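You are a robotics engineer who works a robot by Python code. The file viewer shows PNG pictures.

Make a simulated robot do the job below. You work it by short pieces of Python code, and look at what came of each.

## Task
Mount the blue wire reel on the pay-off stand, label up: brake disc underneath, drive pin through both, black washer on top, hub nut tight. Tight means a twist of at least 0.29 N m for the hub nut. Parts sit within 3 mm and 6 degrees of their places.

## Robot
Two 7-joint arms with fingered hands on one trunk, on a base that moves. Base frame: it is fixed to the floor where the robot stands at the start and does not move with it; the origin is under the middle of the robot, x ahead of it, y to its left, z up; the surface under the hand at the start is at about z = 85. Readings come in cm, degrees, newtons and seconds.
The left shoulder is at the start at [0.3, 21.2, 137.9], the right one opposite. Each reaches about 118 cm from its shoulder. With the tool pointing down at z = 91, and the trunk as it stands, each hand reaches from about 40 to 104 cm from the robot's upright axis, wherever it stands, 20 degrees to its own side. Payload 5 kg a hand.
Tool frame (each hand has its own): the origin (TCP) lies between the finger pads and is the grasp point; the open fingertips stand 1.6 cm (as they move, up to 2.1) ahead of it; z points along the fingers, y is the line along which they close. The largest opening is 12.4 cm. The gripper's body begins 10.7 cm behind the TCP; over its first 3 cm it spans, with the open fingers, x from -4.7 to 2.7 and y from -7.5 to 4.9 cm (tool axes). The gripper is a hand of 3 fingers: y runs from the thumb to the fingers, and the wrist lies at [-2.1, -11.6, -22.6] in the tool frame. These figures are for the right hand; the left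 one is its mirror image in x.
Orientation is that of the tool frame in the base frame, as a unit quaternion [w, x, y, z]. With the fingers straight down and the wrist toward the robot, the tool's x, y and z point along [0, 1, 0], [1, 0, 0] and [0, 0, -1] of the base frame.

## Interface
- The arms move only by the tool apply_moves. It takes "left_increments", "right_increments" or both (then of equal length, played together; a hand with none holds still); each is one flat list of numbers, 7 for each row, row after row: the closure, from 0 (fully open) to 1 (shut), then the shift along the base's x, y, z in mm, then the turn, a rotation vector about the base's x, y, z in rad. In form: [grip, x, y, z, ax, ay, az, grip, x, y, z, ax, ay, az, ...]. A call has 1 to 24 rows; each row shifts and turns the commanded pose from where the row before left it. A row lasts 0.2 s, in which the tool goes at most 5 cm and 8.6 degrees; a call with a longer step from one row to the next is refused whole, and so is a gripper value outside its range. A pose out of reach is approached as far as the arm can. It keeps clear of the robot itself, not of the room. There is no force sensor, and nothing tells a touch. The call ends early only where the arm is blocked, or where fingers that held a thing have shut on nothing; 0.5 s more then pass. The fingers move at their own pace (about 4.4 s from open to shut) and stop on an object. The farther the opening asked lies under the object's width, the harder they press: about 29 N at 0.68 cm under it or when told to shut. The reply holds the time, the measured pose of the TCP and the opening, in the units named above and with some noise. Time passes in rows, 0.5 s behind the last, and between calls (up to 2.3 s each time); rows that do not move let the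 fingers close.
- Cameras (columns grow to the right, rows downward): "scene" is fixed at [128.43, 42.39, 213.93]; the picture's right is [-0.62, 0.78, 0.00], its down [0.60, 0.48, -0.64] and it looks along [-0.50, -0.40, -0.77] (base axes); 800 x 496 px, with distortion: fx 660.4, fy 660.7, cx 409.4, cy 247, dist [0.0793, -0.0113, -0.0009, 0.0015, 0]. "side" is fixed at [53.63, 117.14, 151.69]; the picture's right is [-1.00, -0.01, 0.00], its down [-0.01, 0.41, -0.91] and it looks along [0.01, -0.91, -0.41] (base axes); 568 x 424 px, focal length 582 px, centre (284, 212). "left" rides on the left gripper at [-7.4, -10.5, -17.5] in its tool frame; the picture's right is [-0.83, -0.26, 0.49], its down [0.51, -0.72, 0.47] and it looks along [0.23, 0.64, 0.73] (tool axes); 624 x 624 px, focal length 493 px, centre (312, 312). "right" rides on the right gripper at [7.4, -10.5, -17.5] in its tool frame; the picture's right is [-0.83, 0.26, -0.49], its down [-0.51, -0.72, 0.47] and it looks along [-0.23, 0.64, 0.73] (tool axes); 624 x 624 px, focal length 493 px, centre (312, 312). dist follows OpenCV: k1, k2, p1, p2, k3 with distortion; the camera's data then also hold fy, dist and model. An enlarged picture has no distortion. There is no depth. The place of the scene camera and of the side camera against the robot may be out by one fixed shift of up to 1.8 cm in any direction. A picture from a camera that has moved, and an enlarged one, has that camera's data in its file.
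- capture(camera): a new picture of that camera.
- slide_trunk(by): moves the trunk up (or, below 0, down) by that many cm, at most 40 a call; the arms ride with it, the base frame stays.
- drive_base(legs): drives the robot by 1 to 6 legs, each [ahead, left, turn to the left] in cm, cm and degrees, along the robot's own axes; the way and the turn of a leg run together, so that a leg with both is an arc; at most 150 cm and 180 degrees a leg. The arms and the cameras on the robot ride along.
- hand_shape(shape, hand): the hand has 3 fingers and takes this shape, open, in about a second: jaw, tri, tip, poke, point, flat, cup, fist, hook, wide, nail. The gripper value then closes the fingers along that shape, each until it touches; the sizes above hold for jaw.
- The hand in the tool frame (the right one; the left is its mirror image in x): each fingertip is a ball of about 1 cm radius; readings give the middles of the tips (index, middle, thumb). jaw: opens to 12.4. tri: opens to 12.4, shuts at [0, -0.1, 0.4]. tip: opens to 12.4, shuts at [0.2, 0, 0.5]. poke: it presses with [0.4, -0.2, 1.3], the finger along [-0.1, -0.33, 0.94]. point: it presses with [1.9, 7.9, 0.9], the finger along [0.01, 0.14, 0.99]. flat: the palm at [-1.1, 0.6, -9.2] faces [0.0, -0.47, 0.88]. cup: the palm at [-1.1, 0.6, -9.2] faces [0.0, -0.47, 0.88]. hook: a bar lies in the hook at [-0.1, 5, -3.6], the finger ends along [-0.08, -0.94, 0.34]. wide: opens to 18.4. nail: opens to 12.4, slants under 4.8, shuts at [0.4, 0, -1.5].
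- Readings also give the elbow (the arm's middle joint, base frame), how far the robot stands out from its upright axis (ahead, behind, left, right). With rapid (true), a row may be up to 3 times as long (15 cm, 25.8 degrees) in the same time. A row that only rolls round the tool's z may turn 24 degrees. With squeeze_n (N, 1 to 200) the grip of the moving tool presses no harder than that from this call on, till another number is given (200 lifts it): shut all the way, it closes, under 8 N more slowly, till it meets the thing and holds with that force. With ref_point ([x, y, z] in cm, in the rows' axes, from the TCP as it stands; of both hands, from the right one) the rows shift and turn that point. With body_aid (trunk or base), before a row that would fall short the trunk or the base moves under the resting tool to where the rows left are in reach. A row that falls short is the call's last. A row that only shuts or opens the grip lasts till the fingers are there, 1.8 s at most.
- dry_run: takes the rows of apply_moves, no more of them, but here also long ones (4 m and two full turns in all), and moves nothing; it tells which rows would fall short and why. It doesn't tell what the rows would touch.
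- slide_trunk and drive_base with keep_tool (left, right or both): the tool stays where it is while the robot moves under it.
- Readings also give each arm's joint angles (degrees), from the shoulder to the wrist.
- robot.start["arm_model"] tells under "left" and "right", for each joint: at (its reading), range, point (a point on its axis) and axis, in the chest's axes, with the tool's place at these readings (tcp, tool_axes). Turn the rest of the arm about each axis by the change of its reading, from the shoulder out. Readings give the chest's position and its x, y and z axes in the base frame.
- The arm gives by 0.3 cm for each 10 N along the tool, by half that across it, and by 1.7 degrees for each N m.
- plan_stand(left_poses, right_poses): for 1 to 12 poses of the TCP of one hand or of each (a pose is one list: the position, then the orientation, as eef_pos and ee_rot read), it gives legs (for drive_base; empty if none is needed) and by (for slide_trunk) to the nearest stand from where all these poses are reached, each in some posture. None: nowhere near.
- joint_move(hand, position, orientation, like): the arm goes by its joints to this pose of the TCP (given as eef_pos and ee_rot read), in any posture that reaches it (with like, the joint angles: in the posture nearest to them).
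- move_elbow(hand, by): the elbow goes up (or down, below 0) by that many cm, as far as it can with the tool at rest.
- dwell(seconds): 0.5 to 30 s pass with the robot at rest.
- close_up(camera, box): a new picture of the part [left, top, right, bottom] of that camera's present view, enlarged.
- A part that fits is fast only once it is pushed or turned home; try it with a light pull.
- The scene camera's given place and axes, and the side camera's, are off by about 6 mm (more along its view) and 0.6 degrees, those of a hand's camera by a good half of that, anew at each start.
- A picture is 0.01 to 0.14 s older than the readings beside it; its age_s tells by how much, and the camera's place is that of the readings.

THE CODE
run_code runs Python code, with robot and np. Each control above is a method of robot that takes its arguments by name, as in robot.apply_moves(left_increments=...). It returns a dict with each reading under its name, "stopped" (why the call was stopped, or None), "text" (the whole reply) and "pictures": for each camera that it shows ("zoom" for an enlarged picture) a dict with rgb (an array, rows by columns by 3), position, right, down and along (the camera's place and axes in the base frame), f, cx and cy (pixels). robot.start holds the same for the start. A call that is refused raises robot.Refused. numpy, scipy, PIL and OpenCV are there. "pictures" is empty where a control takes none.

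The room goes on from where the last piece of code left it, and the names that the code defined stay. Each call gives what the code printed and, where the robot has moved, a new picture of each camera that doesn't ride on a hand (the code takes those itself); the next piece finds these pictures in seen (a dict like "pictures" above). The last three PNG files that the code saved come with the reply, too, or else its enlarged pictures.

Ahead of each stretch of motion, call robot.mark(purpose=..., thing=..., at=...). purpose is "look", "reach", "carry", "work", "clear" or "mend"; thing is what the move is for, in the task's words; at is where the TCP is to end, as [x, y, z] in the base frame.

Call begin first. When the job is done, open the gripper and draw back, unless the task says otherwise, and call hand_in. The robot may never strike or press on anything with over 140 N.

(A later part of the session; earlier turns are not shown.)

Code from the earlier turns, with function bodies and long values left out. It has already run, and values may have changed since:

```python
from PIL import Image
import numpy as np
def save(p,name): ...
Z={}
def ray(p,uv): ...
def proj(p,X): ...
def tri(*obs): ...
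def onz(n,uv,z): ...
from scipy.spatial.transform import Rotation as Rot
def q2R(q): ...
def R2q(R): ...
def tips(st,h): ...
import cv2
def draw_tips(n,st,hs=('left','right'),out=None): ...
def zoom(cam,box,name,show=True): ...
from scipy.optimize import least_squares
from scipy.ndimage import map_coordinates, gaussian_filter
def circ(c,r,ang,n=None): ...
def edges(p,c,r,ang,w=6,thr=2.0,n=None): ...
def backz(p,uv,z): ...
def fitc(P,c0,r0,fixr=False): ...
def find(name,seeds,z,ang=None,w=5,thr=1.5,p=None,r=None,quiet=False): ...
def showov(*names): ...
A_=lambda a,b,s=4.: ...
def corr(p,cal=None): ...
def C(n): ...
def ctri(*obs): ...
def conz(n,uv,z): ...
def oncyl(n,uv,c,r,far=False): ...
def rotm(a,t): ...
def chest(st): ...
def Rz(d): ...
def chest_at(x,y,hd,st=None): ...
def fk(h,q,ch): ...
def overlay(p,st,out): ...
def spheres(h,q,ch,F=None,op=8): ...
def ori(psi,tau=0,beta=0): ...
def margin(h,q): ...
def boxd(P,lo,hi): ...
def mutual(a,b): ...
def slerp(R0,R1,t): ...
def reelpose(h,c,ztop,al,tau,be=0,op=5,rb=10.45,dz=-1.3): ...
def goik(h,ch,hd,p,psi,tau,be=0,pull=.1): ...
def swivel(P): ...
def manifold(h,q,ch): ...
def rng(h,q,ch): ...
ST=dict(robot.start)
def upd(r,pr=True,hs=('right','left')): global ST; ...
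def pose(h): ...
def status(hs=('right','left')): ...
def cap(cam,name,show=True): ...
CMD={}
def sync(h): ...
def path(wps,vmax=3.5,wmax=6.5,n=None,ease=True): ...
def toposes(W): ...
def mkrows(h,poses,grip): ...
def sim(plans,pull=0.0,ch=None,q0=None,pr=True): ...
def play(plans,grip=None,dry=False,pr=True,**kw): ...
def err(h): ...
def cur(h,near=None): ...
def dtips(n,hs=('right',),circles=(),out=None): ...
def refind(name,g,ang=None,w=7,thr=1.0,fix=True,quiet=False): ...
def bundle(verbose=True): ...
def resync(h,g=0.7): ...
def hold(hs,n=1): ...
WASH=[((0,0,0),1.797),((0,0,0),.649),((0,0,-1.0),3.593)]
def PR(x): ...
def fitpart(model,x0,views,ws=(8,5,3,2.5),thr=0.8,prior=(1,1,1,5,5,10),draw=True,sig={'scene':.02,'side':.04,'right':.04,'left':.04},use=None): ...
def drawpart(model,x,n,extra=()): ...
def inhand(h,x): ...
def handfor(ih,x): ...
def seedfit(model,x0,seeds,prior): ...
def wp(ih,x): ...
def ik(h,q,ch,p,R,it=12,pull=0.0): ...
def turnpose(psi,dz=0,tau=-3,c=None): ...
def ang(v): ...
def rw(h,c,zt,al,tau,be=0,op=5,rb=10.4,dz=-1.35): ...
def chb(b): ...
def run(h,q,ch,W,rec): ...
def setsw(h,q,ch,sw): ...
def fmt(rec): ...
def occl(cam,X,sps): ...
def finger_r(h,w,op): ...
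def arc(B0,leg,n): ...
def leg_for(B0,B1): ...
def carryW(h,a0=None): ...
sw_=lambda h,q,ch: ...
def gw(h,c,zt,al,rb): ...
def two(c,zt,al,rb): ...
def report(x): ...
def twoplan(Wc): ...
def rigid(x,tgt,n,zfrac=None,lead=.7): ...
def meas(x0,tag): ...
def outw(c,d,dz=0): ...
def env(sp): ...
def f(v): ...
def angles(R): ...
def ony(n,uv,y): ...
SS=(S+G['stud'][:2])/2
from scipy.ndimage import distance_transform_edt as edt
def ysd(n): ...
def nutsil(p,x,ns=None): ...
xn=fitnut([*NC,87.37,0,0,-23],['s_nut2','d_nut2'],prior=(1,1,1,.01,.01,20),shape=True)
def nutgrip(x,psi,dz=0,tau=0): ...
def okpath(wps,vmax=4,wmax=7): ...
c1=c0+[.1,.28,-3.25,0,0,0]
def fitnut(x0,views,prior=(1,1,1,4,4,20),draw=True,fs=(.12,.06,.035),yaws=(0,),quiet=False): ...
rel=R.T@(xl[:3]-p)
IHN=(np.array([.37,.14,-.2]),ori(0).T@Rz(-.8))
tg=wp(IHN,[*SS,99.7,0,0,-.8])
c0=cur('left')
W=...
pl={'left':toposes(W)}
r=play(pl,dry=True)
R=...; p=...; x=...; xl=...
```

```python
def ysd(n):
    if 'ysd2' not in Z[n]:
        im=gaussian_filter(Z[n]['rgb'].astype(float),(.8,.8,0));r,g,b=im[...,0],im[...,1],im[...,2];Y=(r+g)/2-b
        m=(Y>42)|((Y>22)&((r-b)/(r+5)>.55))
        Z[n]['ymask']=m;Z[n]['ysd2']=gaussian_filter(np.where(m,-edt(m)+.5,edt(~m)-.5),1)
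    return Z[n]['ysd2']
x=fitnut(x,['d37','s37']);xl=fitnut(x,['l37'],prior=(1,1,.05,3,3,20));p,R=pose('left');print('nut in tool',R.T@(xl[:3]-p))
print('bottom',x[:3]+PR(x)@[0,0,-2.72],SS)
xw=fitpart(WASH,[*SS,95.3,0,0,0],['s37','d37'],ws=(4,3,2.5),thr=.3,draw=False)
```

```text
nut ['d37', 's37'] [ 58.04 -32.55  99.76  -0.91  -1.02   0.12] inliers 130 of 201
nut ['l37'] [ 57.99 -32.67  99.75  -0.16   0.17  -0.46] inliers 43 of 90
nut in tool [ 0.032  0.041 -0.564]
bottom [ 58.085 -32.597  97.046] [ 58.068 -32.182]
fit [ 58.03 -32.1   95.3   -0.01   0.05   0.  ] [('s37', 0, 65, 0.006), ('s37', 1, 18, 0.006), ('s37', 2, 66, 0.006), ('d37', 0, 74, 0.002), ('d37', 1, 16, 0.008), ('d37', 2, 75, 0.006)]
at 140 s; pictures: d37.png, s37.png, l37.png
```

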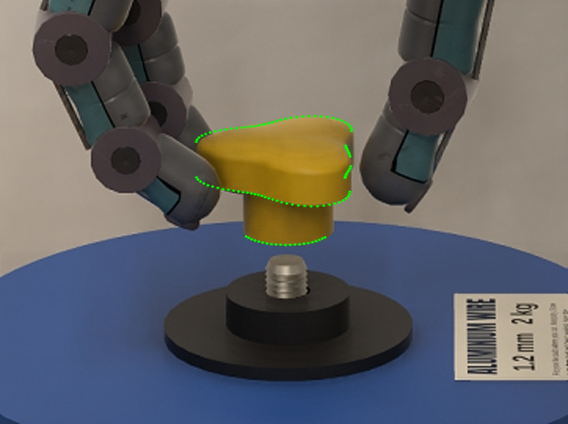

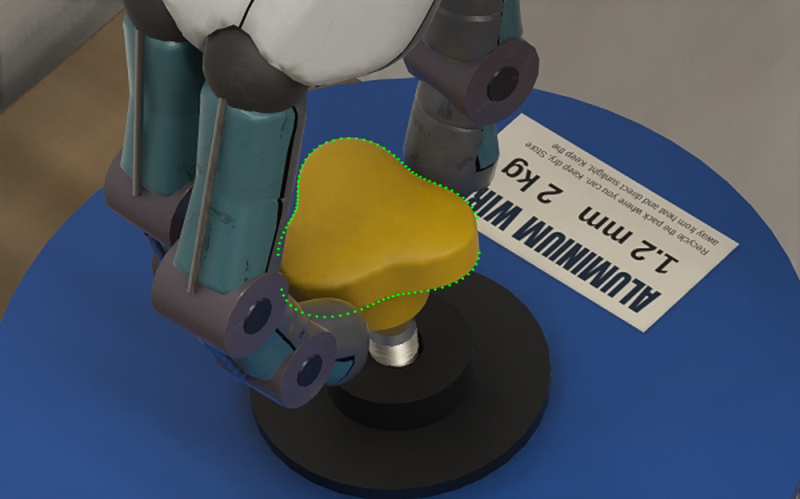

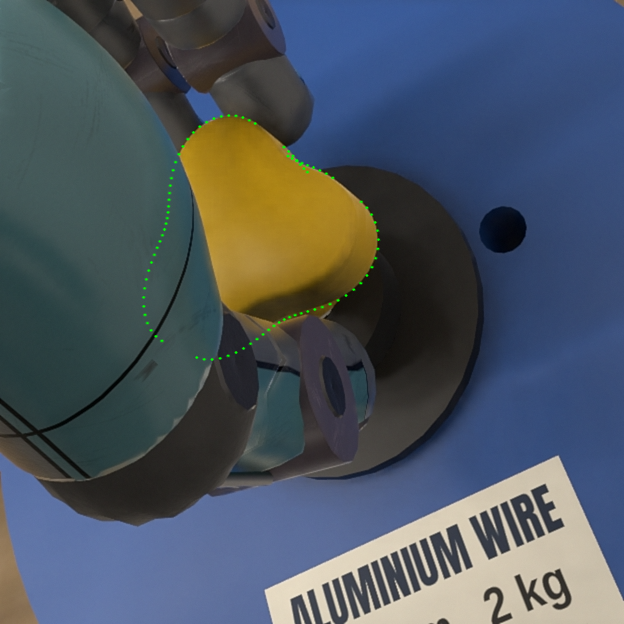

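```python
SS=np.array([58.06,-32.155])
def lookn(x0,tag,draw=True,prior=(1,1,1,4,4,20),yaws=(0,),fs=(.15,.07,.035)):
    zoom('side',[250,143,302,182],'d'+tag,False);zoom('scene',[320,208,376,250],'s'+tag,False)
    return fitnut(x0,['d'+tag,'s'+tag],draw=draw,prior=prior,yaws=yaws,fs=fs)
IH=inhand('left',x*[1,1,1,.6,.6,1])
play({'left':toposes(path([cur('left'),wp(IH,[*SS,99.15,0,0,0])],n=3))})
x=lookn([*SS,99.15,0,0,0],'38');b=x[:3]+PR(x)@[0,0,-2.72];print(b)
if np.linalg.norm(b[:2]-SS)<.25:
    c0=cur('left');d=np.r_[(SS-b[:2])*.8,0,0,0,0];dz=np.array([0,0,98.45-x[2],0,0,0])
    play({'left':toposes([c0+d,c0+d+dz*.3,c0+d+dz*.7,c0+d+dz])})
    x=lookn([*SS,98.6,0,0,0],'38');b=x[:3]+PR(x)@[0,0,-2.72];print(b)
```

```text
["left joints allow a turn about the tool's z of: [190.0, -100.0]"]
t 141.0 base [0.73, 19.01, -39.0] out [82.6, 26.0, 37.3, 65.6] chest [-0.35, 20.05, 138.1]
left [ 58.09 -32.15  98.64] [-0.08  0.4   0.08] w 3.95 tips [[-0.89, 2.94, 0.46], [1.5, 2.87, 0.36], [0.01, -2.98, 0.27]] q [ 81.6  14.5 -89.1  81.1  41.1 -95.5 105.6] elb [55.25, 13.13, 125.75] sw 83 {'reel': 11.6}
 err left [ 0.14  0.   -0.25] [-0.46 -0.21  0.04]
nut ['d38', 's38'] [ 58.11 -31.99  99.09  -0.55  -0.54   0.55] inliers 129 of 201
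[ 58.137 -32.017  96.369]
["left joints allow a turn about the tool's z of: [190.0, -100.0]"]
t 142.2 base [0.74, 19.01, -39.0] out [82.7, 26.0, 37.1, 65.6] chest [-0.31, 20.08, 138.1]
left [ 58.03 -32.27  98.16] [-0.    0.41  0.08] w 3.95 tips [[-0.89, 2.94, 0.46], [1.51, 3.03, 0.38], [0.01, -2.98, 0.27]] q [ 81.2  14.2 -89.2  80.6  40.7 -95.3 105.7] elb [55.19, 13.14, 125.6] sw 83 {'reel': 11.0}
 err left [ 0.14 -0.01 -0.09] [-0.46 -0.21  0.12]
nut ['d38', 's38'] [ 58.05 -32.13  98.57  -1.41  -1.6    0.34] inliers 126 of 201
[ 58.125 -32.196  95.854]
at 142 s; pictures: scene, side, d38.png, s38.png
```

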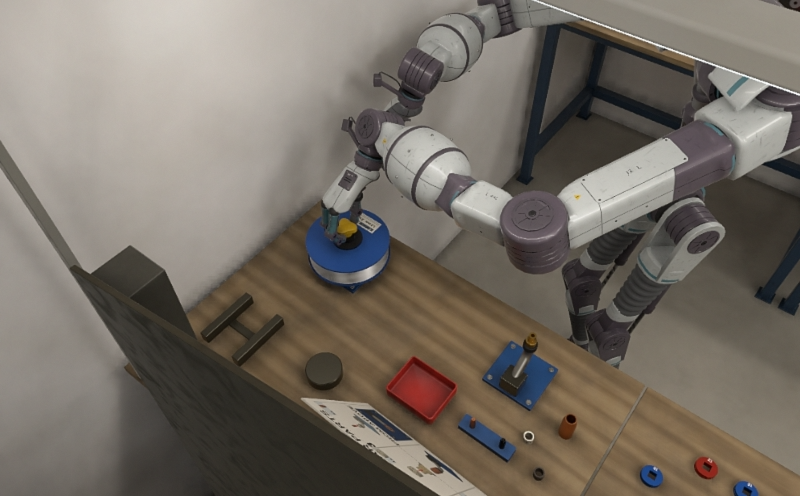

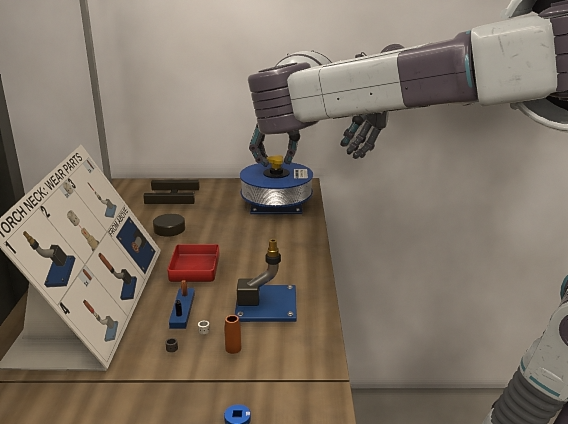

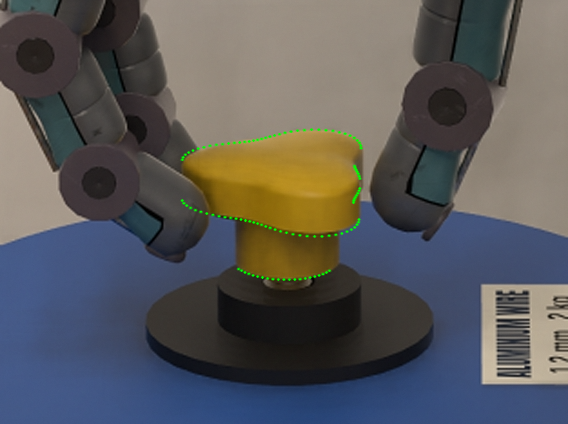

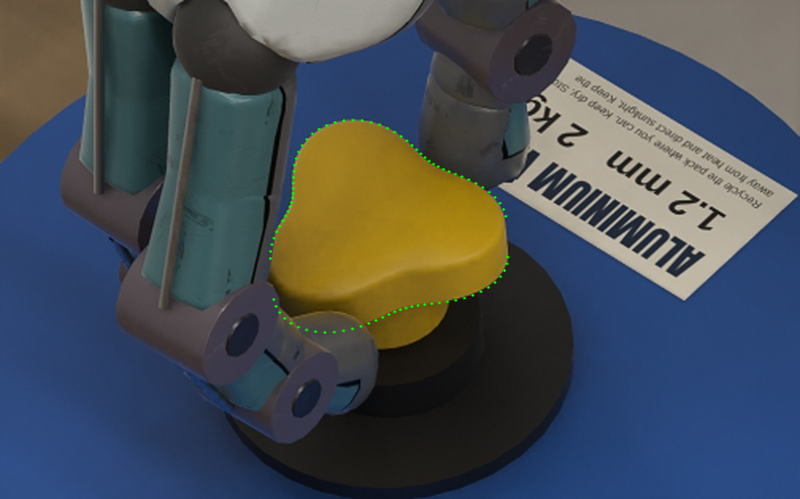

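```python
robot.mark(purpose='work',thing='hub nut',at=[float(SS[0]),float(SS[1]),97.7])
ih=np.array([.27,.11,0]);AX=CMD['left'][0]+CMD['left'][1]@ih;print(AX)
def nw(psi,z): return np.r_[np.r_[AX[:2],z]-ori(psi)@ih,psi,0,0]
def stroke(a,b,z0,z1,step=8.2):
    n=int(np.ceil(abs(b-a)/step))+1;t=np.r_[.5,np.ones(max(n-2,0)),.5].cumsum();t/=t[-1]
    return {'left':toposes([nw(a+(b-a)*u,z0+(z1-z0)*u) for u in t])}
z=AX[2]
sim(stroke(0,-165,z,z-.2))
play(stroke(0,-80,z,z-.15))
x=lookn([*SS,98.5,0,0,-80],'39');zoom('left',[200,310,480,590],'l39')
```

```text
[ 57.998 -31.991  98.249]
sim {'lwall': 13.9, 'lreel': 11.0, 'l-err': -0.0, 'mut': 6.9} {'left': ([83.0, 10.0, -84.0, 45.0, 115.0, -85.0, -96.0], 82)}
["left joints allow a turn about the tool's z of: [120.0, -170.0]"]
t 144.6 base [0.73, 19.02, -39.0] out [83.7, 26.0, 48.9, 65.6] chest [-0.3, 20.05, 138.21]
left [ 57.65 -31.96  98.05] [-79.9   -0.12   0.1 ] w 4.11 tips [[-0.81, 2.94, 0.41], [1.57, 2.91, 0.4], [0.09, -2.95, 0.3]] q [ 85.8  28.1 -95.3  85.8  65.6 -44.3  25.7] elb [60.23, 23.35, 129.33] sw 92 {'reel': 11.0}
 err left [-0.06 -0.03 -0.05] [-0.1  -0.12  0.1 ]
nut ['d39', 's39'] [ 58.06 -32.16  98.52   0.68  -0.6  -80.48] inliers 112 of 201
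at 145 s; pictures: scene, side, d39.png, s39.png, l39.png
```

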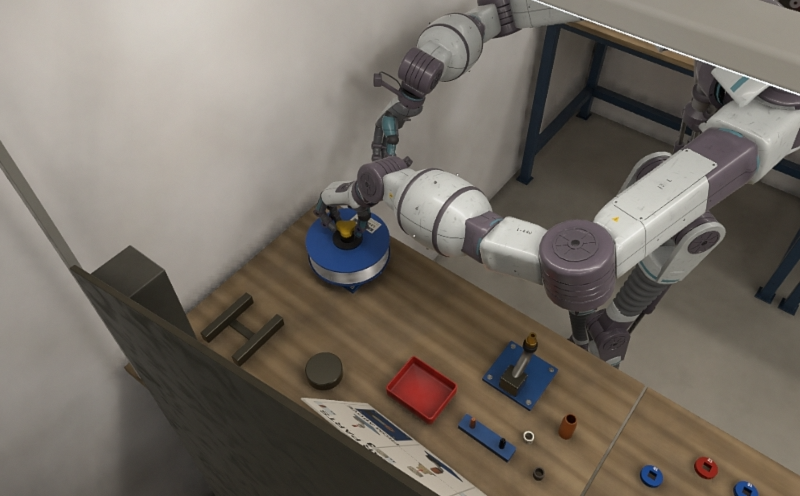

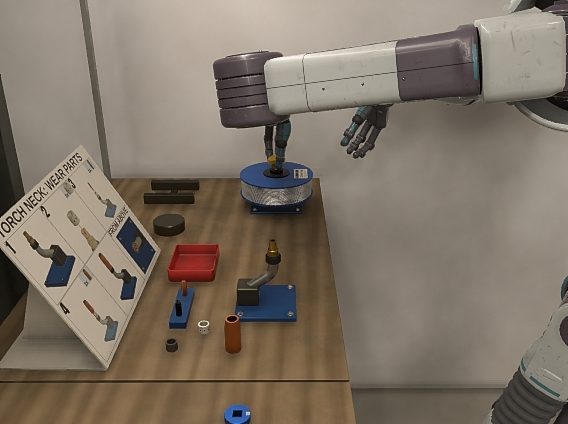

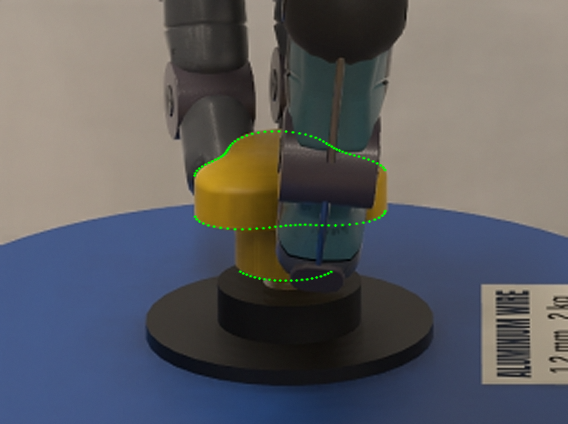

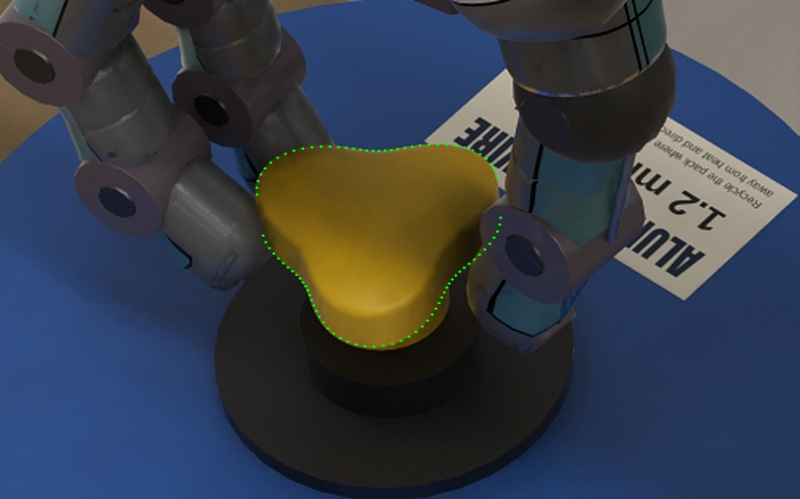

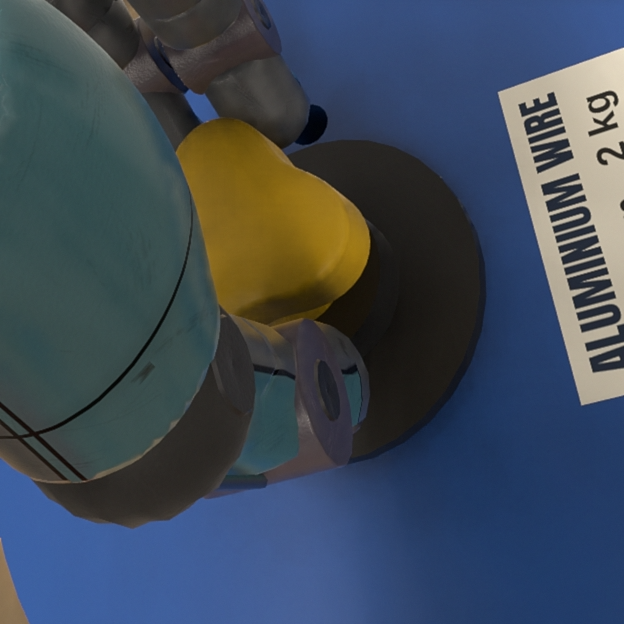

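```python
play(stroke(-80,-170,z-.15,z-.22))
x=lookn([*SS,98.45,0,0,-170],'40',prior=(.05,.05,1,1,1,20));zoom('left',[200,310,480,590],'l40')
```

```text
["left joints allow a turn about the tool's z of: [30.0, -260.0]"]
t 147.4 base [0.73, 19.01, -39.0] out [91.5, 26.0, 33.5, 65.6] chest [-0.37, 20.05, 138.22]
left [ 58.08 -31.63  98.06] [-170.02    0.21    0.42] w 4.09 tips [[-0.78, 2.87, 0.43], [1.57, 2.91, 0.4], [0.05, -3.1, 0.32]] q [  82.5    8.8  -83.1   42.   113.8  -88.7 -100.8] elb [53.29, 8.73, 126.81] sw 81 {'reel': 11.0}
 err left [0.02 0.08 0.03] [-0.38 -0.28 -0.02]
nut ['d40', 's40'] [  58.03  -32.12   98.51   -1.13    0.75 -169.86] inliers 70 of 201
at 147 s; pictures: scene, side, d40.png, s40.png, l40.png
```

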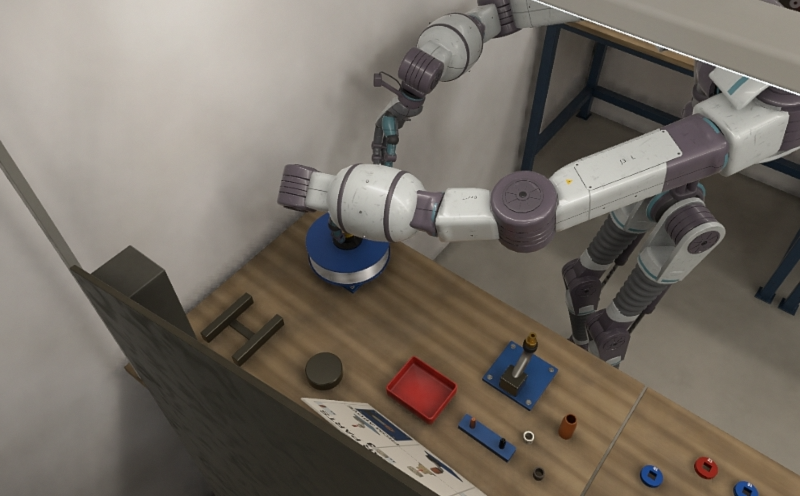

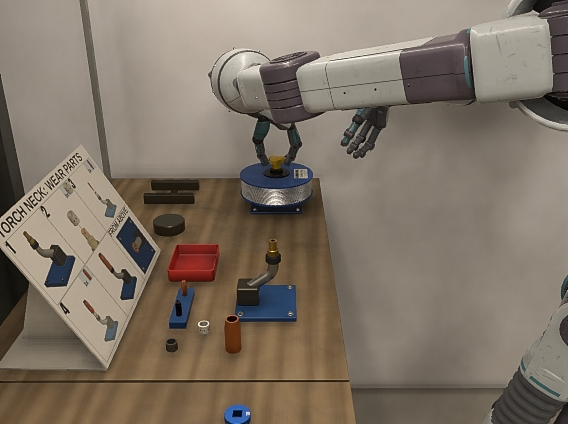

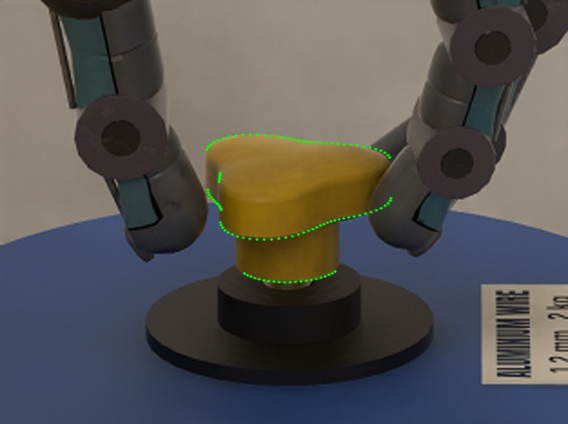

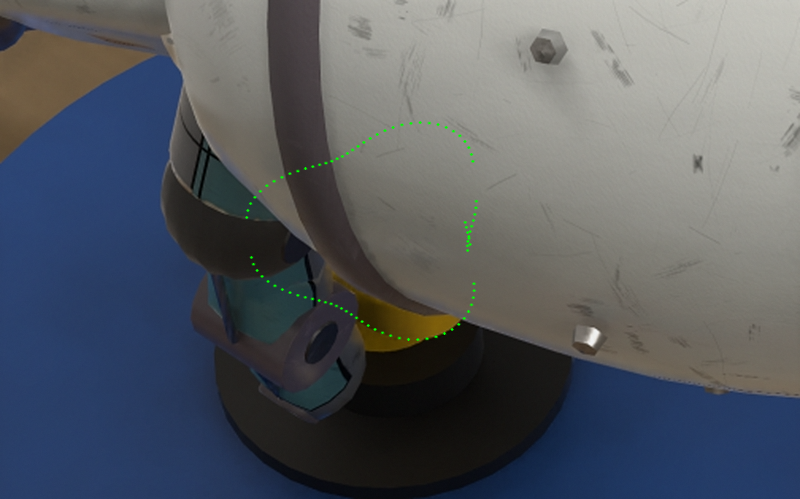

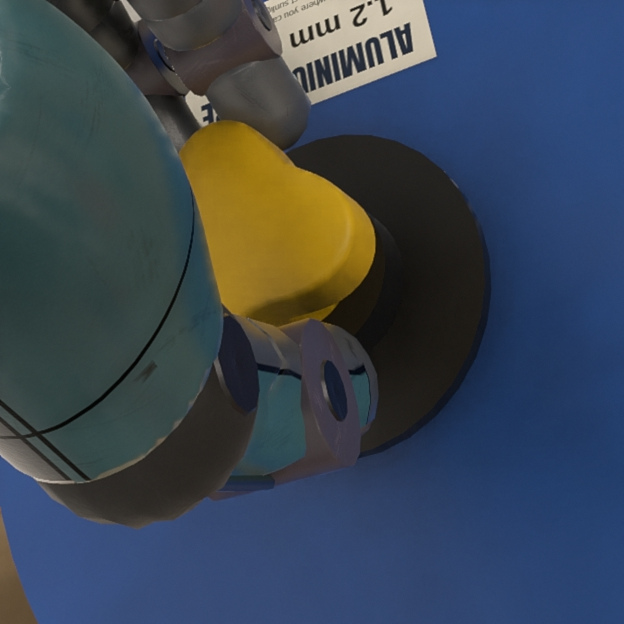

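```python
def nutz(tag='z'):
    zoom('side',[262,152,290,173],'d'+tag,False);n='d'+tag;p=C(n);im=p['sm'];Y=(im[...,0]+im[...,1])/2-im[...,2]
    zs=np.arange(95.0,96.6,.005);an=A_(65,116,5.);best=[]
    for a in an:
        uv=proj(p,np.c_[np.full(len(zs),SS[0]+1.305*np.cos(np.radians(a))),np.full(len(zs),SS[1]+1.305*np.sin(np.radians(a))),zs])-.5
        v=map_coordinates(Y,[uv[:,1],uv[:,0]],order=1);g=gaussian_filter(np.gradient(v),6);best.append(zs[g.argmax()])
    return round(float(np.median(best)),3)
zb0=nutz()
play({'left':toposes([nw(-170,z+.1),nw(-170,z+.35)])})
zb1=nutz();print('nut bottom before/after pull',zb0,zb1);save(Z['dz'],'dz.png')
```

```text
["left joints allow a turn about the tool's z of: [30.0, -260.0]"]
t 147.9 base [0.73, 19.01, -39.1] out [91.5, 26.0, 33.5, 65.6] chest [-0.29, 19.98, 138.11]
left [ 58.07 -31.69  98.06] [-170.02    0.22    0.26] w 3.98 tips [[-0.91, 2.83, 0.35], [1.46, 2.94, 0.46], [0.05, -3.1, 0.32]] q [  82.7    8.7  -83.1   42.   113.7  -88.9 -100.6] elb [52.91, 8.8, 126.79] sw 81 {'reel': 11.1}
 err left [ 0.01  0.02 -0.54] [-0.22 -0.26 -0.02]
nut bottom before/after pull 95.74 95.74
at 148 s; pictures: scene, side, dz.png
```

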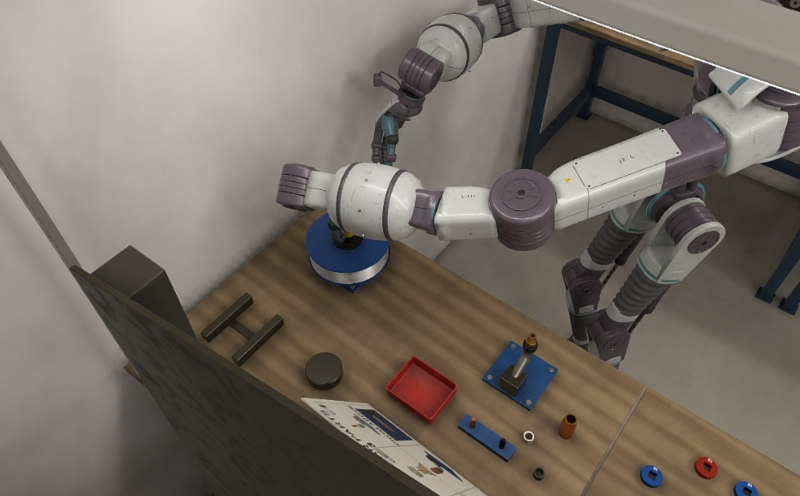

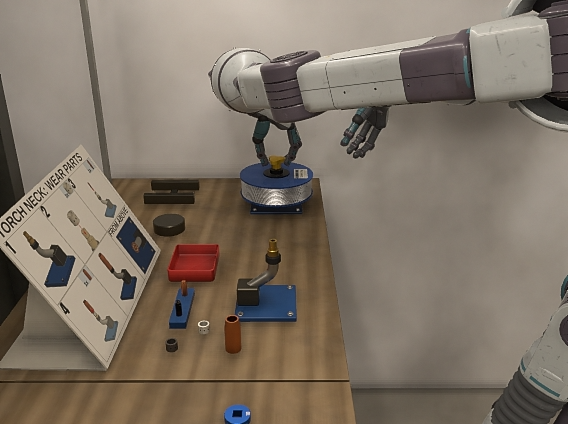

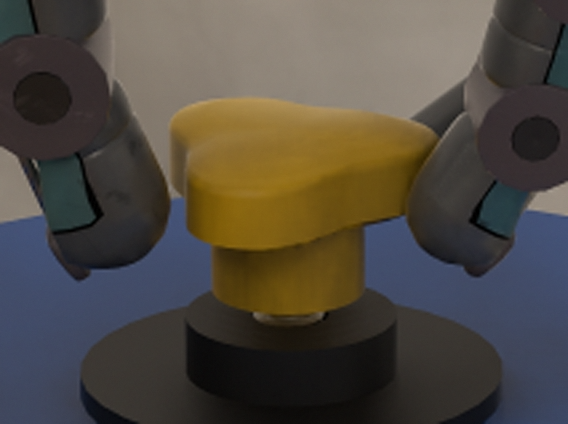

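```python
PA_,PB_=10,-170;OPEN=1-5.9/12.4;STEP=15
def back(zb,a=None,b=None):
    global STEP
    a=cur('left',-90)[3] if a is None else a;b=PA_ if b is None else b;z0=CMD['left'][0][2];z1=zb+2.7
    play(hold(['left'],1),grip=OPEN,pr=False)
    try: play(stroke(a,b,z0,z1,STEP),pr=False)
    except robot.Refused as e:
        print('refused',e);STEP=8.2;play(stroke(a,b,z0,z1,STEP),pr=False)
sim(stroke(-170,10,98.5,98.5))
back(zb1);status(('left',));print(err('left'))
x=lookn([*SS,98.47,0,0,-170],'41',prior=(.05,.05,1,1,1,20),draw=False)
play(hold(['left'],1),grip=1.0,squeeze_n=14)
zoom('left',[200,310,480,590],'l41')
zz=CMD['left'][0][2]
play(stroke(PA_,PB_,zz,zz-.1,STEP))
zb=nutz();print('bottom',zb);x=lookn([*SS,zb+2.73,0,0,-350],'42',prior=(.05,.05,1,1,1,20),draw=False);save(Z['d42'],'d42.png');zoom('left',[200,310,480,590],'l42')
```

```text
sim {'lwall': 11.3, 'lreel': 11.5, 'l-err': -0.0, 'mut': 4.7} {'left': ([84.0, 12.0, -92.0, 77.0, 46.0, -99.0, 115.0], 86)}
["left joints allow a turn about the tool's z of: [30.0, -260.0]"]
["left joints allow a turn about the tool's z of: [200.0, -90.0]"]
t 152.7 base [0.73, 19.01, -39.0] out [82.7, 26.0, 35.4, 65.6] chest [-0.33, 19.99, 138.11]
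left [ 58.06 -32.27  98.42] [10.14  0.13 -0.56] w 5.92 tips [[-0.96, 3.8, 0.56], [1.52, 3.9, 0.5], [0.04, -4.02, 0.24]] q [  81.3   12.   -88.6   77.6   42.1 -100.3  113.7] elb [54.31, 11.37, 125.8] sw 82 {'wall': 11.5, 'reel': 11.3}
(array([ 0.12,  0.01, -0.02]), array([-0.57,  0.03,  0.14]))
nut ['d41', 's41'] [  58.06  -32.11   98.51   -0.99    0.44 -172.37] inliers 104 of 201
["left joints allow a turn about the tool's z of: [200.0, -90.0]"]
t 154.2 base [0.73, 19.01, -39.0] out [82.3, 26.0, 35.3, 65.6] chest [-0.3, 19.97, 138.11]
left [ 58.11 -32.27  98.38] [10.23  0.04 -0.48] w 4.03 tips [[-0.86, 2.92, 0.43], [1.56, 2.94, 0.5], [0.01, -3.01, 0.34]] q [  81.4   12.   -88.7   77.6   42.  -100.3  113.6] elb [54.17, 11.37, 125.6] sw 82 {'wall': 11.4, 'reel': 11.3}
 err left [ 0.17  0.01 -0.06] [-0.48 -0.04  0.23]
["left joints allow a turn about the tool's z of: [30.0, -260.0]"]
t 157.4 base [0.73, 19.02, -39.0] out [91.6, 26.0, 33.1, 65.6] chest [-0.27, 20.09, 138.29]
left [ 58.06 -31.57  98.18] [-170.18   -0.25    0.06] w 3.85 tips [[-0.88, 2.73, 0.5], [1.56, 2.75, 0.52], [-0.1, -3.13, 0.33]] q [  82.9    8.4  -84.    41.2  115.   -89.  -101.2] elb [52.97, 8.37, 127.05] sw 82 {'reel': 11.3}
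 err left [ 0.    0.14 -0.16] [-0.1   0.24 -0.18]
bottom 95.655
nut ['d42', 's42'] [  58.08  -32.15   98.41   -0.34   -0.36 -350.12] inliers 73 of 201
at 157 s; pictures: scene, side, l41.png, d42.png, l42.png
```

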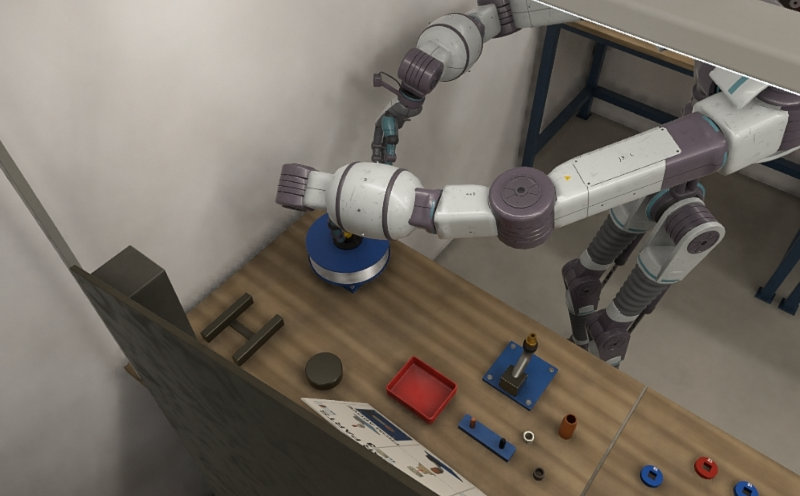

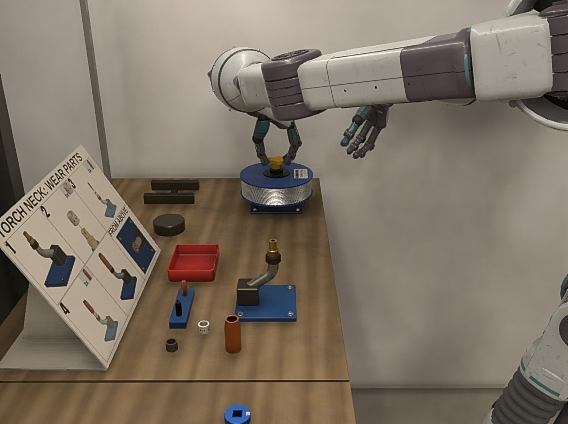

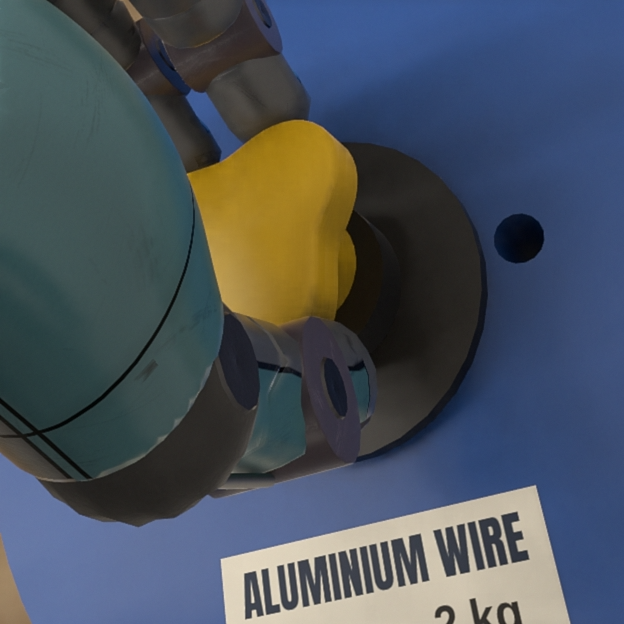

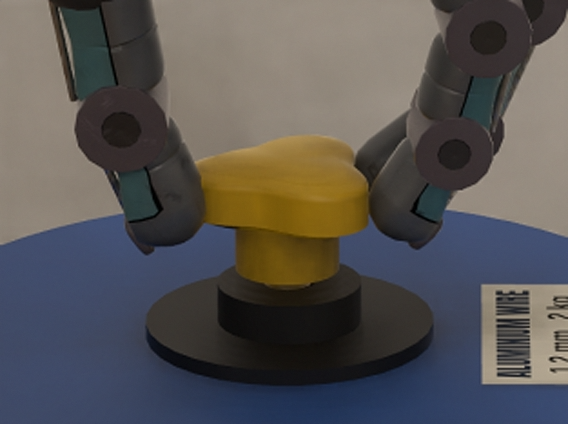

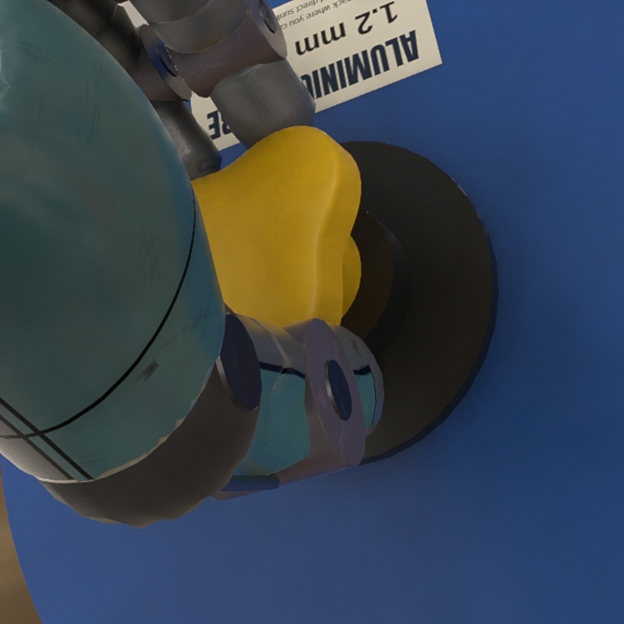

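```python
import io,contextlib
YN=x[5]
def quiet(f,*a,**k):
    b=io.StringIO()
    with contextlib.redirect_stdout(b): r=f(*a,**k)
    for l in b.getvalue().split('\n'):
        if l and not l.startswith('["left joints allow') or ', \'' in l: print(l)
    return r
for i in range(3):
    quiet(back,zb);quiet(play,hold(['left'],1),grip=1.0,pr=False);zz=CMD['left'][0][2]
    r=quiet(play,stroke(PA_,PB_,zz,zz-.09,STEP),pr=False)
    zn=nutz();x=lookn([*SS,zn+2.74,0,0,YN-180],'43',prior=(.05,.05,1,1,1,20),draw=False,yaws=(0,30,60,90))
    print(i,'bottom',zn,'advance',round(zb-zn,3),'turned',round(x[5]-YN,1),ST['left_width'],err('left'),ST['left_joint angles']);adv=zb-zn;zb=zn;YN=x[5]
    if adv<.05 or r.get('stopped'): break
save(Z['dz'],'dz.png');zoom('left',[200,310,480,590],'l43')
```

```text
nut ['d43', 's43'] [  58.03  -32.16   98.3    -2.01    1.37 -527.26] inliers 75 of 201
0 bottom 95.57 advance 0.085 turned -177.1 3.75 (array([-0.07, -0.04, -0.06]), array([-0.48, -0.04, -0.02])) [83.1, 8.8, -84.1, 42.0, 114.9, -88.5, -101.0]
nut ['d43', 's43'] [  58.08  -32.14   98.23   -0.34   -0.16 -706.33] inliers 70 of 201
1 bottom 95.485 advance 0.085 turned -179.1 3.95 (array([ 0.15,  0.1 , -0.12]), array([-0.4 , -0.12,  0.3 ])) [83.2, 9.0, -84.9, 41.9, 115.7, -88.0, -101.0]
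nut ['d43', 's43'] [  58.02  -32.13   98.16   -1.23    0.77 -766.02] inliers 60 of 201
2 bottom 96.51 advance -1.025 turned -59.7 3.98 (array([-0.01,  0.02, -0.23]), array([-0.57,  0.03, -0.18])) [82.9, 8.7, -83.7, 41.7, 114.5, -88.6, -101.3]
at 187 s; pictures: scene, side, dz.png, l43.png
```

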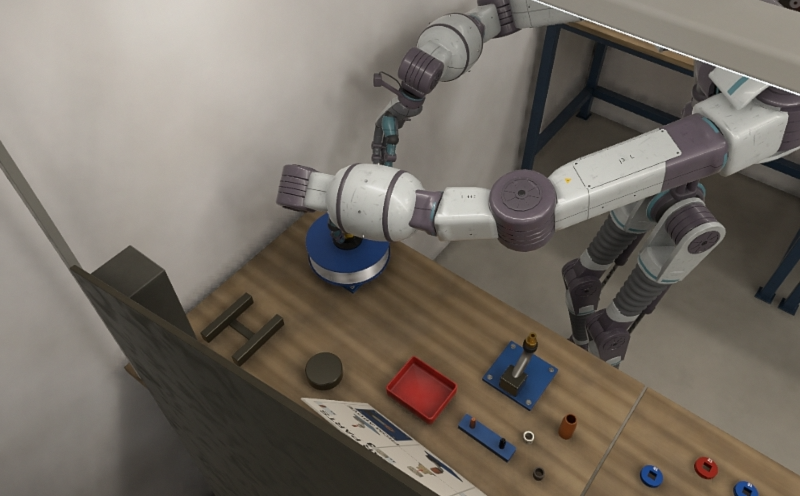

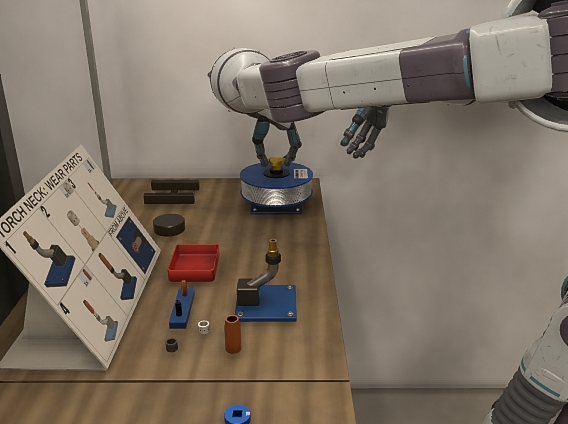

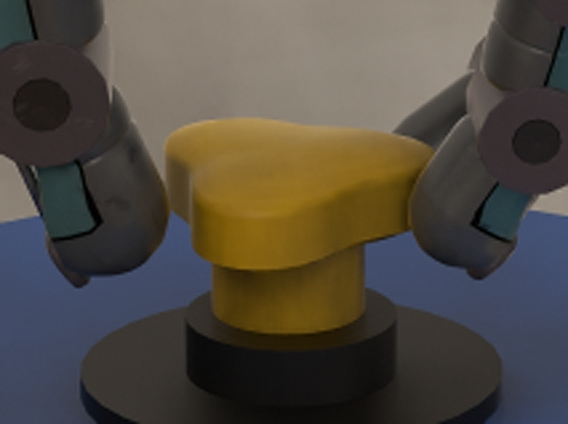

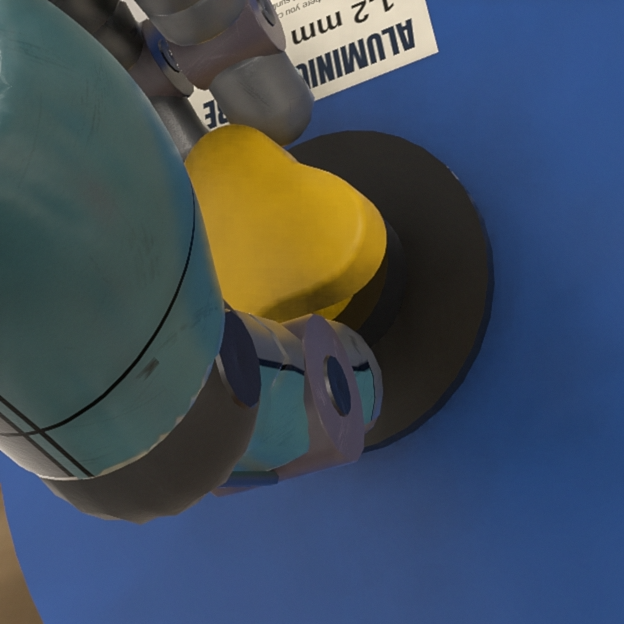

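```python
def nutz(tag='z'):
    zoom('side',[262,152,290,173],'d'+tag,False);n='d'+tag;p=C(n);im=p['sm'];Y=(im[...,0]+im[...,1])/2-im[...,2]
    zs=np.arange(95.0,95.8,.005);best=[]
    for a in A_(65,116,5.):
        uv=proj(p,np.c_[np.full(len(zs),SS[0]+1.305*np.cos(np.radians(a))),np.full(len(zs),SS[1]+1.305*np.sin(np.radians(a))),zs])-.5
        v=map_coordinates(Y,[uv[:,1],uv[:,0]],order=1);g=gaussian_filter(np.gradient(v),6);best.append(zs[g.argmax()])
    return round(float(np.median(best)),3)
zb=nutz();print(zb);YN=-166.0
def state(exp,yaws=(0,15,30)):
    global YN
    x=quiet(lambda:fit_(exp,yaws));e=err('left');F=fk('left',ST['left_joint angles'],chest(ST))
    print('hand %.1f'%cur('left',-90)[3],'nut %.1f'%x[5],'turned %.1f'%(x[5]-YN),'top %.2f'%x[2],'yaw lag read %.2f fk %.2f'%(e[1][2],np.degrees(Rot.from_matrix(F[1]@CMD['left'][1].T).as_rotvec())[2]),'w',ST['left_width'],ST['left_fingertips'])
    d=x[5]-YN;YN=x[5];return d
def fit_(exp,yaws):
    zoom('side',[250,143,302,182],'dk',False);zoom('scene',[320,208,376,250],'sk',False)
    return fitnut([SS[0],SS[1]+.015,98.08,0,0,exp],['dk','sk'],prior=(.03,.03,.3,.3,.3,30),yaws=yaws,draw=False,quiet=True)
quiet(back,zb);state(YN,(0,));quiet(play,hold(['left'],1),grip=1.0,pr=False);zz=CMD['left'][0][2]
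quiet(play,stroke(PA_,-110,zz,zz-.06,STEP),pr=False);d=state(YN-120)
if d<-112:
    quiet(play,stroke(-110,-170,zz-.06,zz-.09,10),pr=False);d=state(YN-60,(0,15,30,45))
zb=nutz();print(zb);save(Z['dz'],'dz.png');zoom('left',[200,310,480,590],'l44')
```

```text
95.405
hand 10.0 nut -166.5 turned -0.5 top 98.15 yaw lag read -0.02 fk -0.10 w 5.89 [[-0.91, 3.95, 0.44], [1.55, 3.82, 0.49], [0.07, -3.99, 0.35]]
hand -110.0 nut -287.4 turned -120.9 top 98.08 yaw lag read -0.28 fk -0.28 w 4.07 [[-0.94, 2.89, 0.4], [1.61, 2.91, 0.55], [0.02, -2.99, 0.29]]
hand -170.0 nut -345.5 turned -58.1 top 98.07 yaw lag read -0.02 fk 0.00 w 4.05 [[-0.94, 2.89, 0.4], [1.53, 2.85, 0.4], [-0.06, -3.02, 0.3]]
95.315
at 197 s; pictures: scene, side, dz.png, l44.png
```

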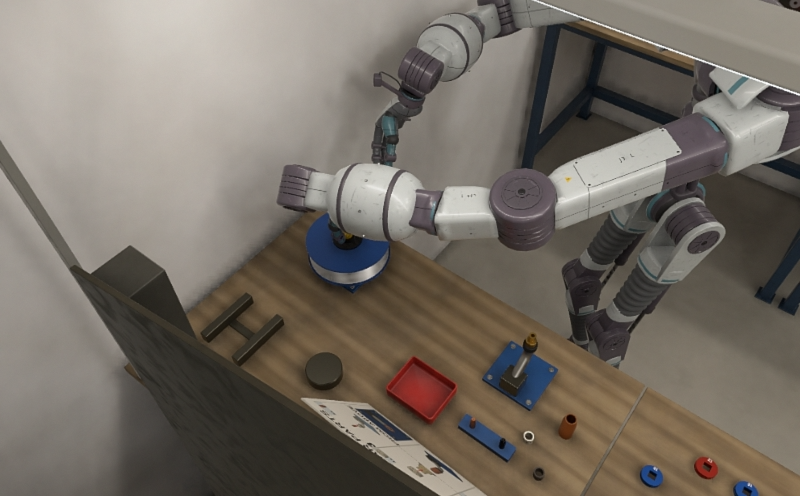

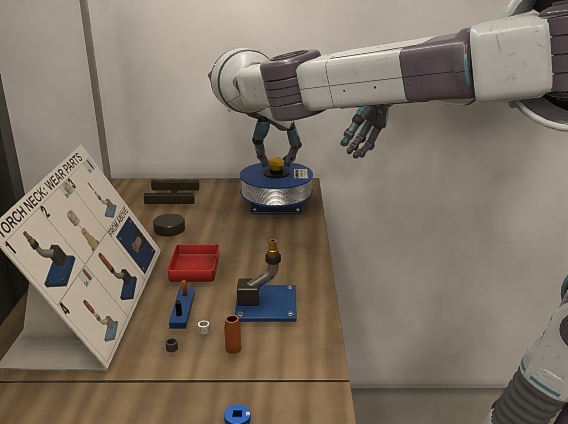

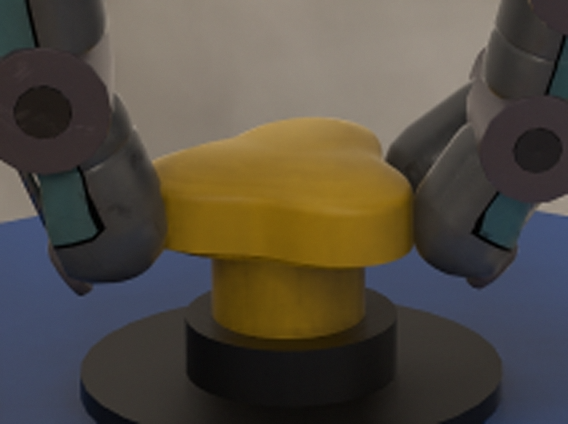

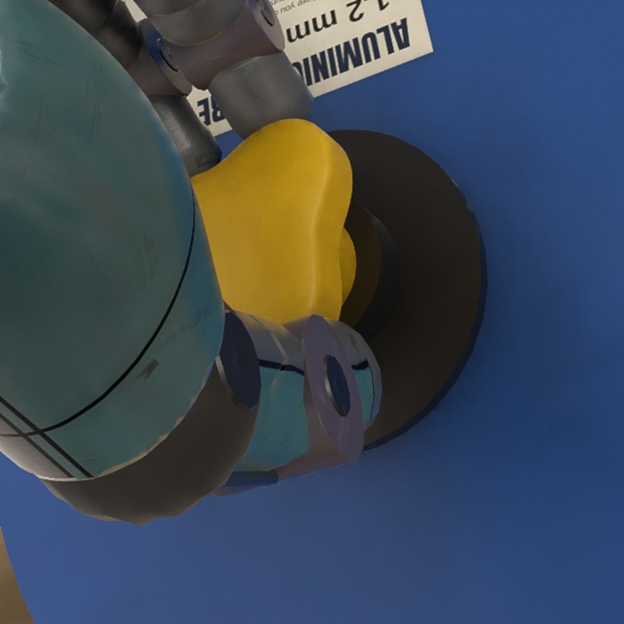

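```python
YN=14.5
quiet(back,zb);state(YN,(0,));quiet(play,hold(['left'],1),grip=1.0,pr=False,squeeze_n=25);zz=CMD['left'][0][2];state(YN,(0,))
a=PA_
for i in range(6):
    quiet(play,stroke(a,a-15,zz,zz-.005,7.5),pr=False);a-=15;zz-=.005
    d=state(YN-15,(0,7,14))
    if d>-11.5 or err('left')[1][2]>.9: break
zb=nutz();print(zb);save(Z['dz'],'dz.png');zoom('left',[200,310,480,590],'l45');save(Z['sk'],'sk.png')
```

```text
hand 10.0 nut 13.3 turned -1.2 top 98.07 yaw lag read -0.02 fk 0.03 w 5.94 [[-0.79, 3.86, 0.48], [1.71, 3.88, 0.46], [0.07, -4.08, 0.25]]
hand 10.0 nut 13.8 turned 0.5 top 98.07 yaw lag read -0.18 fk -0.06 w 3.9 [[-0.88, 2.96, 0.55], [1.5, 2.93, 0.49], [-0.12, -2.9, 0.34]]
hand -5.0 nut -0.8 turned -14.7 top 98.07 yaw lag read -0.03 fk 0.06 w 3.84 [[-0.76, 2.87, 0.39], [1.63, 2.93, 0.47], [-0.12, -2.9, 0.34]]
hand -20.0 nut -13.8 turned -12.9 top 98.07 yaw lag read 0.05 fk 0.18 w 3.77 [[-0.9, 2.91, 0.47], [1.63, 2.93, 0.47], [-0.18, -2.92, 0.26]]
hand -35.0 nut -28.8 turned -15.0 top 98.08 yaw lag read 0.03 fk 0.10 w 3.76 [[-0.9, 2.91, 0.47], [1.63, 2.93, 0.47], [-0.11, -2.84, 0.29]]
hand -50.0 nut -44.2 turned -15.5 top 98.01 yaw lag read 0.50 fk 0.51 w 3.76 [[-0.9, 2.91, 0.47], [1.54, 2.91, 0.52], [-0.11, -2.84, 0.29]]
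hand -65.0 nut -56.0 turned -11.7 top 98.01 yaw lag read 0.65 fk 0.74 w 3.76 [[-0.9, 2.91, 0.47], [1.46, 2.7, 0.51], [-0.21, -2.92, 0.26]]
hand -80.0 nut -65.6 turned -9.7 top 98.00 yaw lag read 0.91 fk 1.04 w 3.73 [[-0.79, 2.8, 0.61], [1.63, 2.85, 0.46], [-0.21, -2.92, 0.26]]
95.075
at 211 s; pictures: scene, side, dz.png, l45.png, sk.png
```

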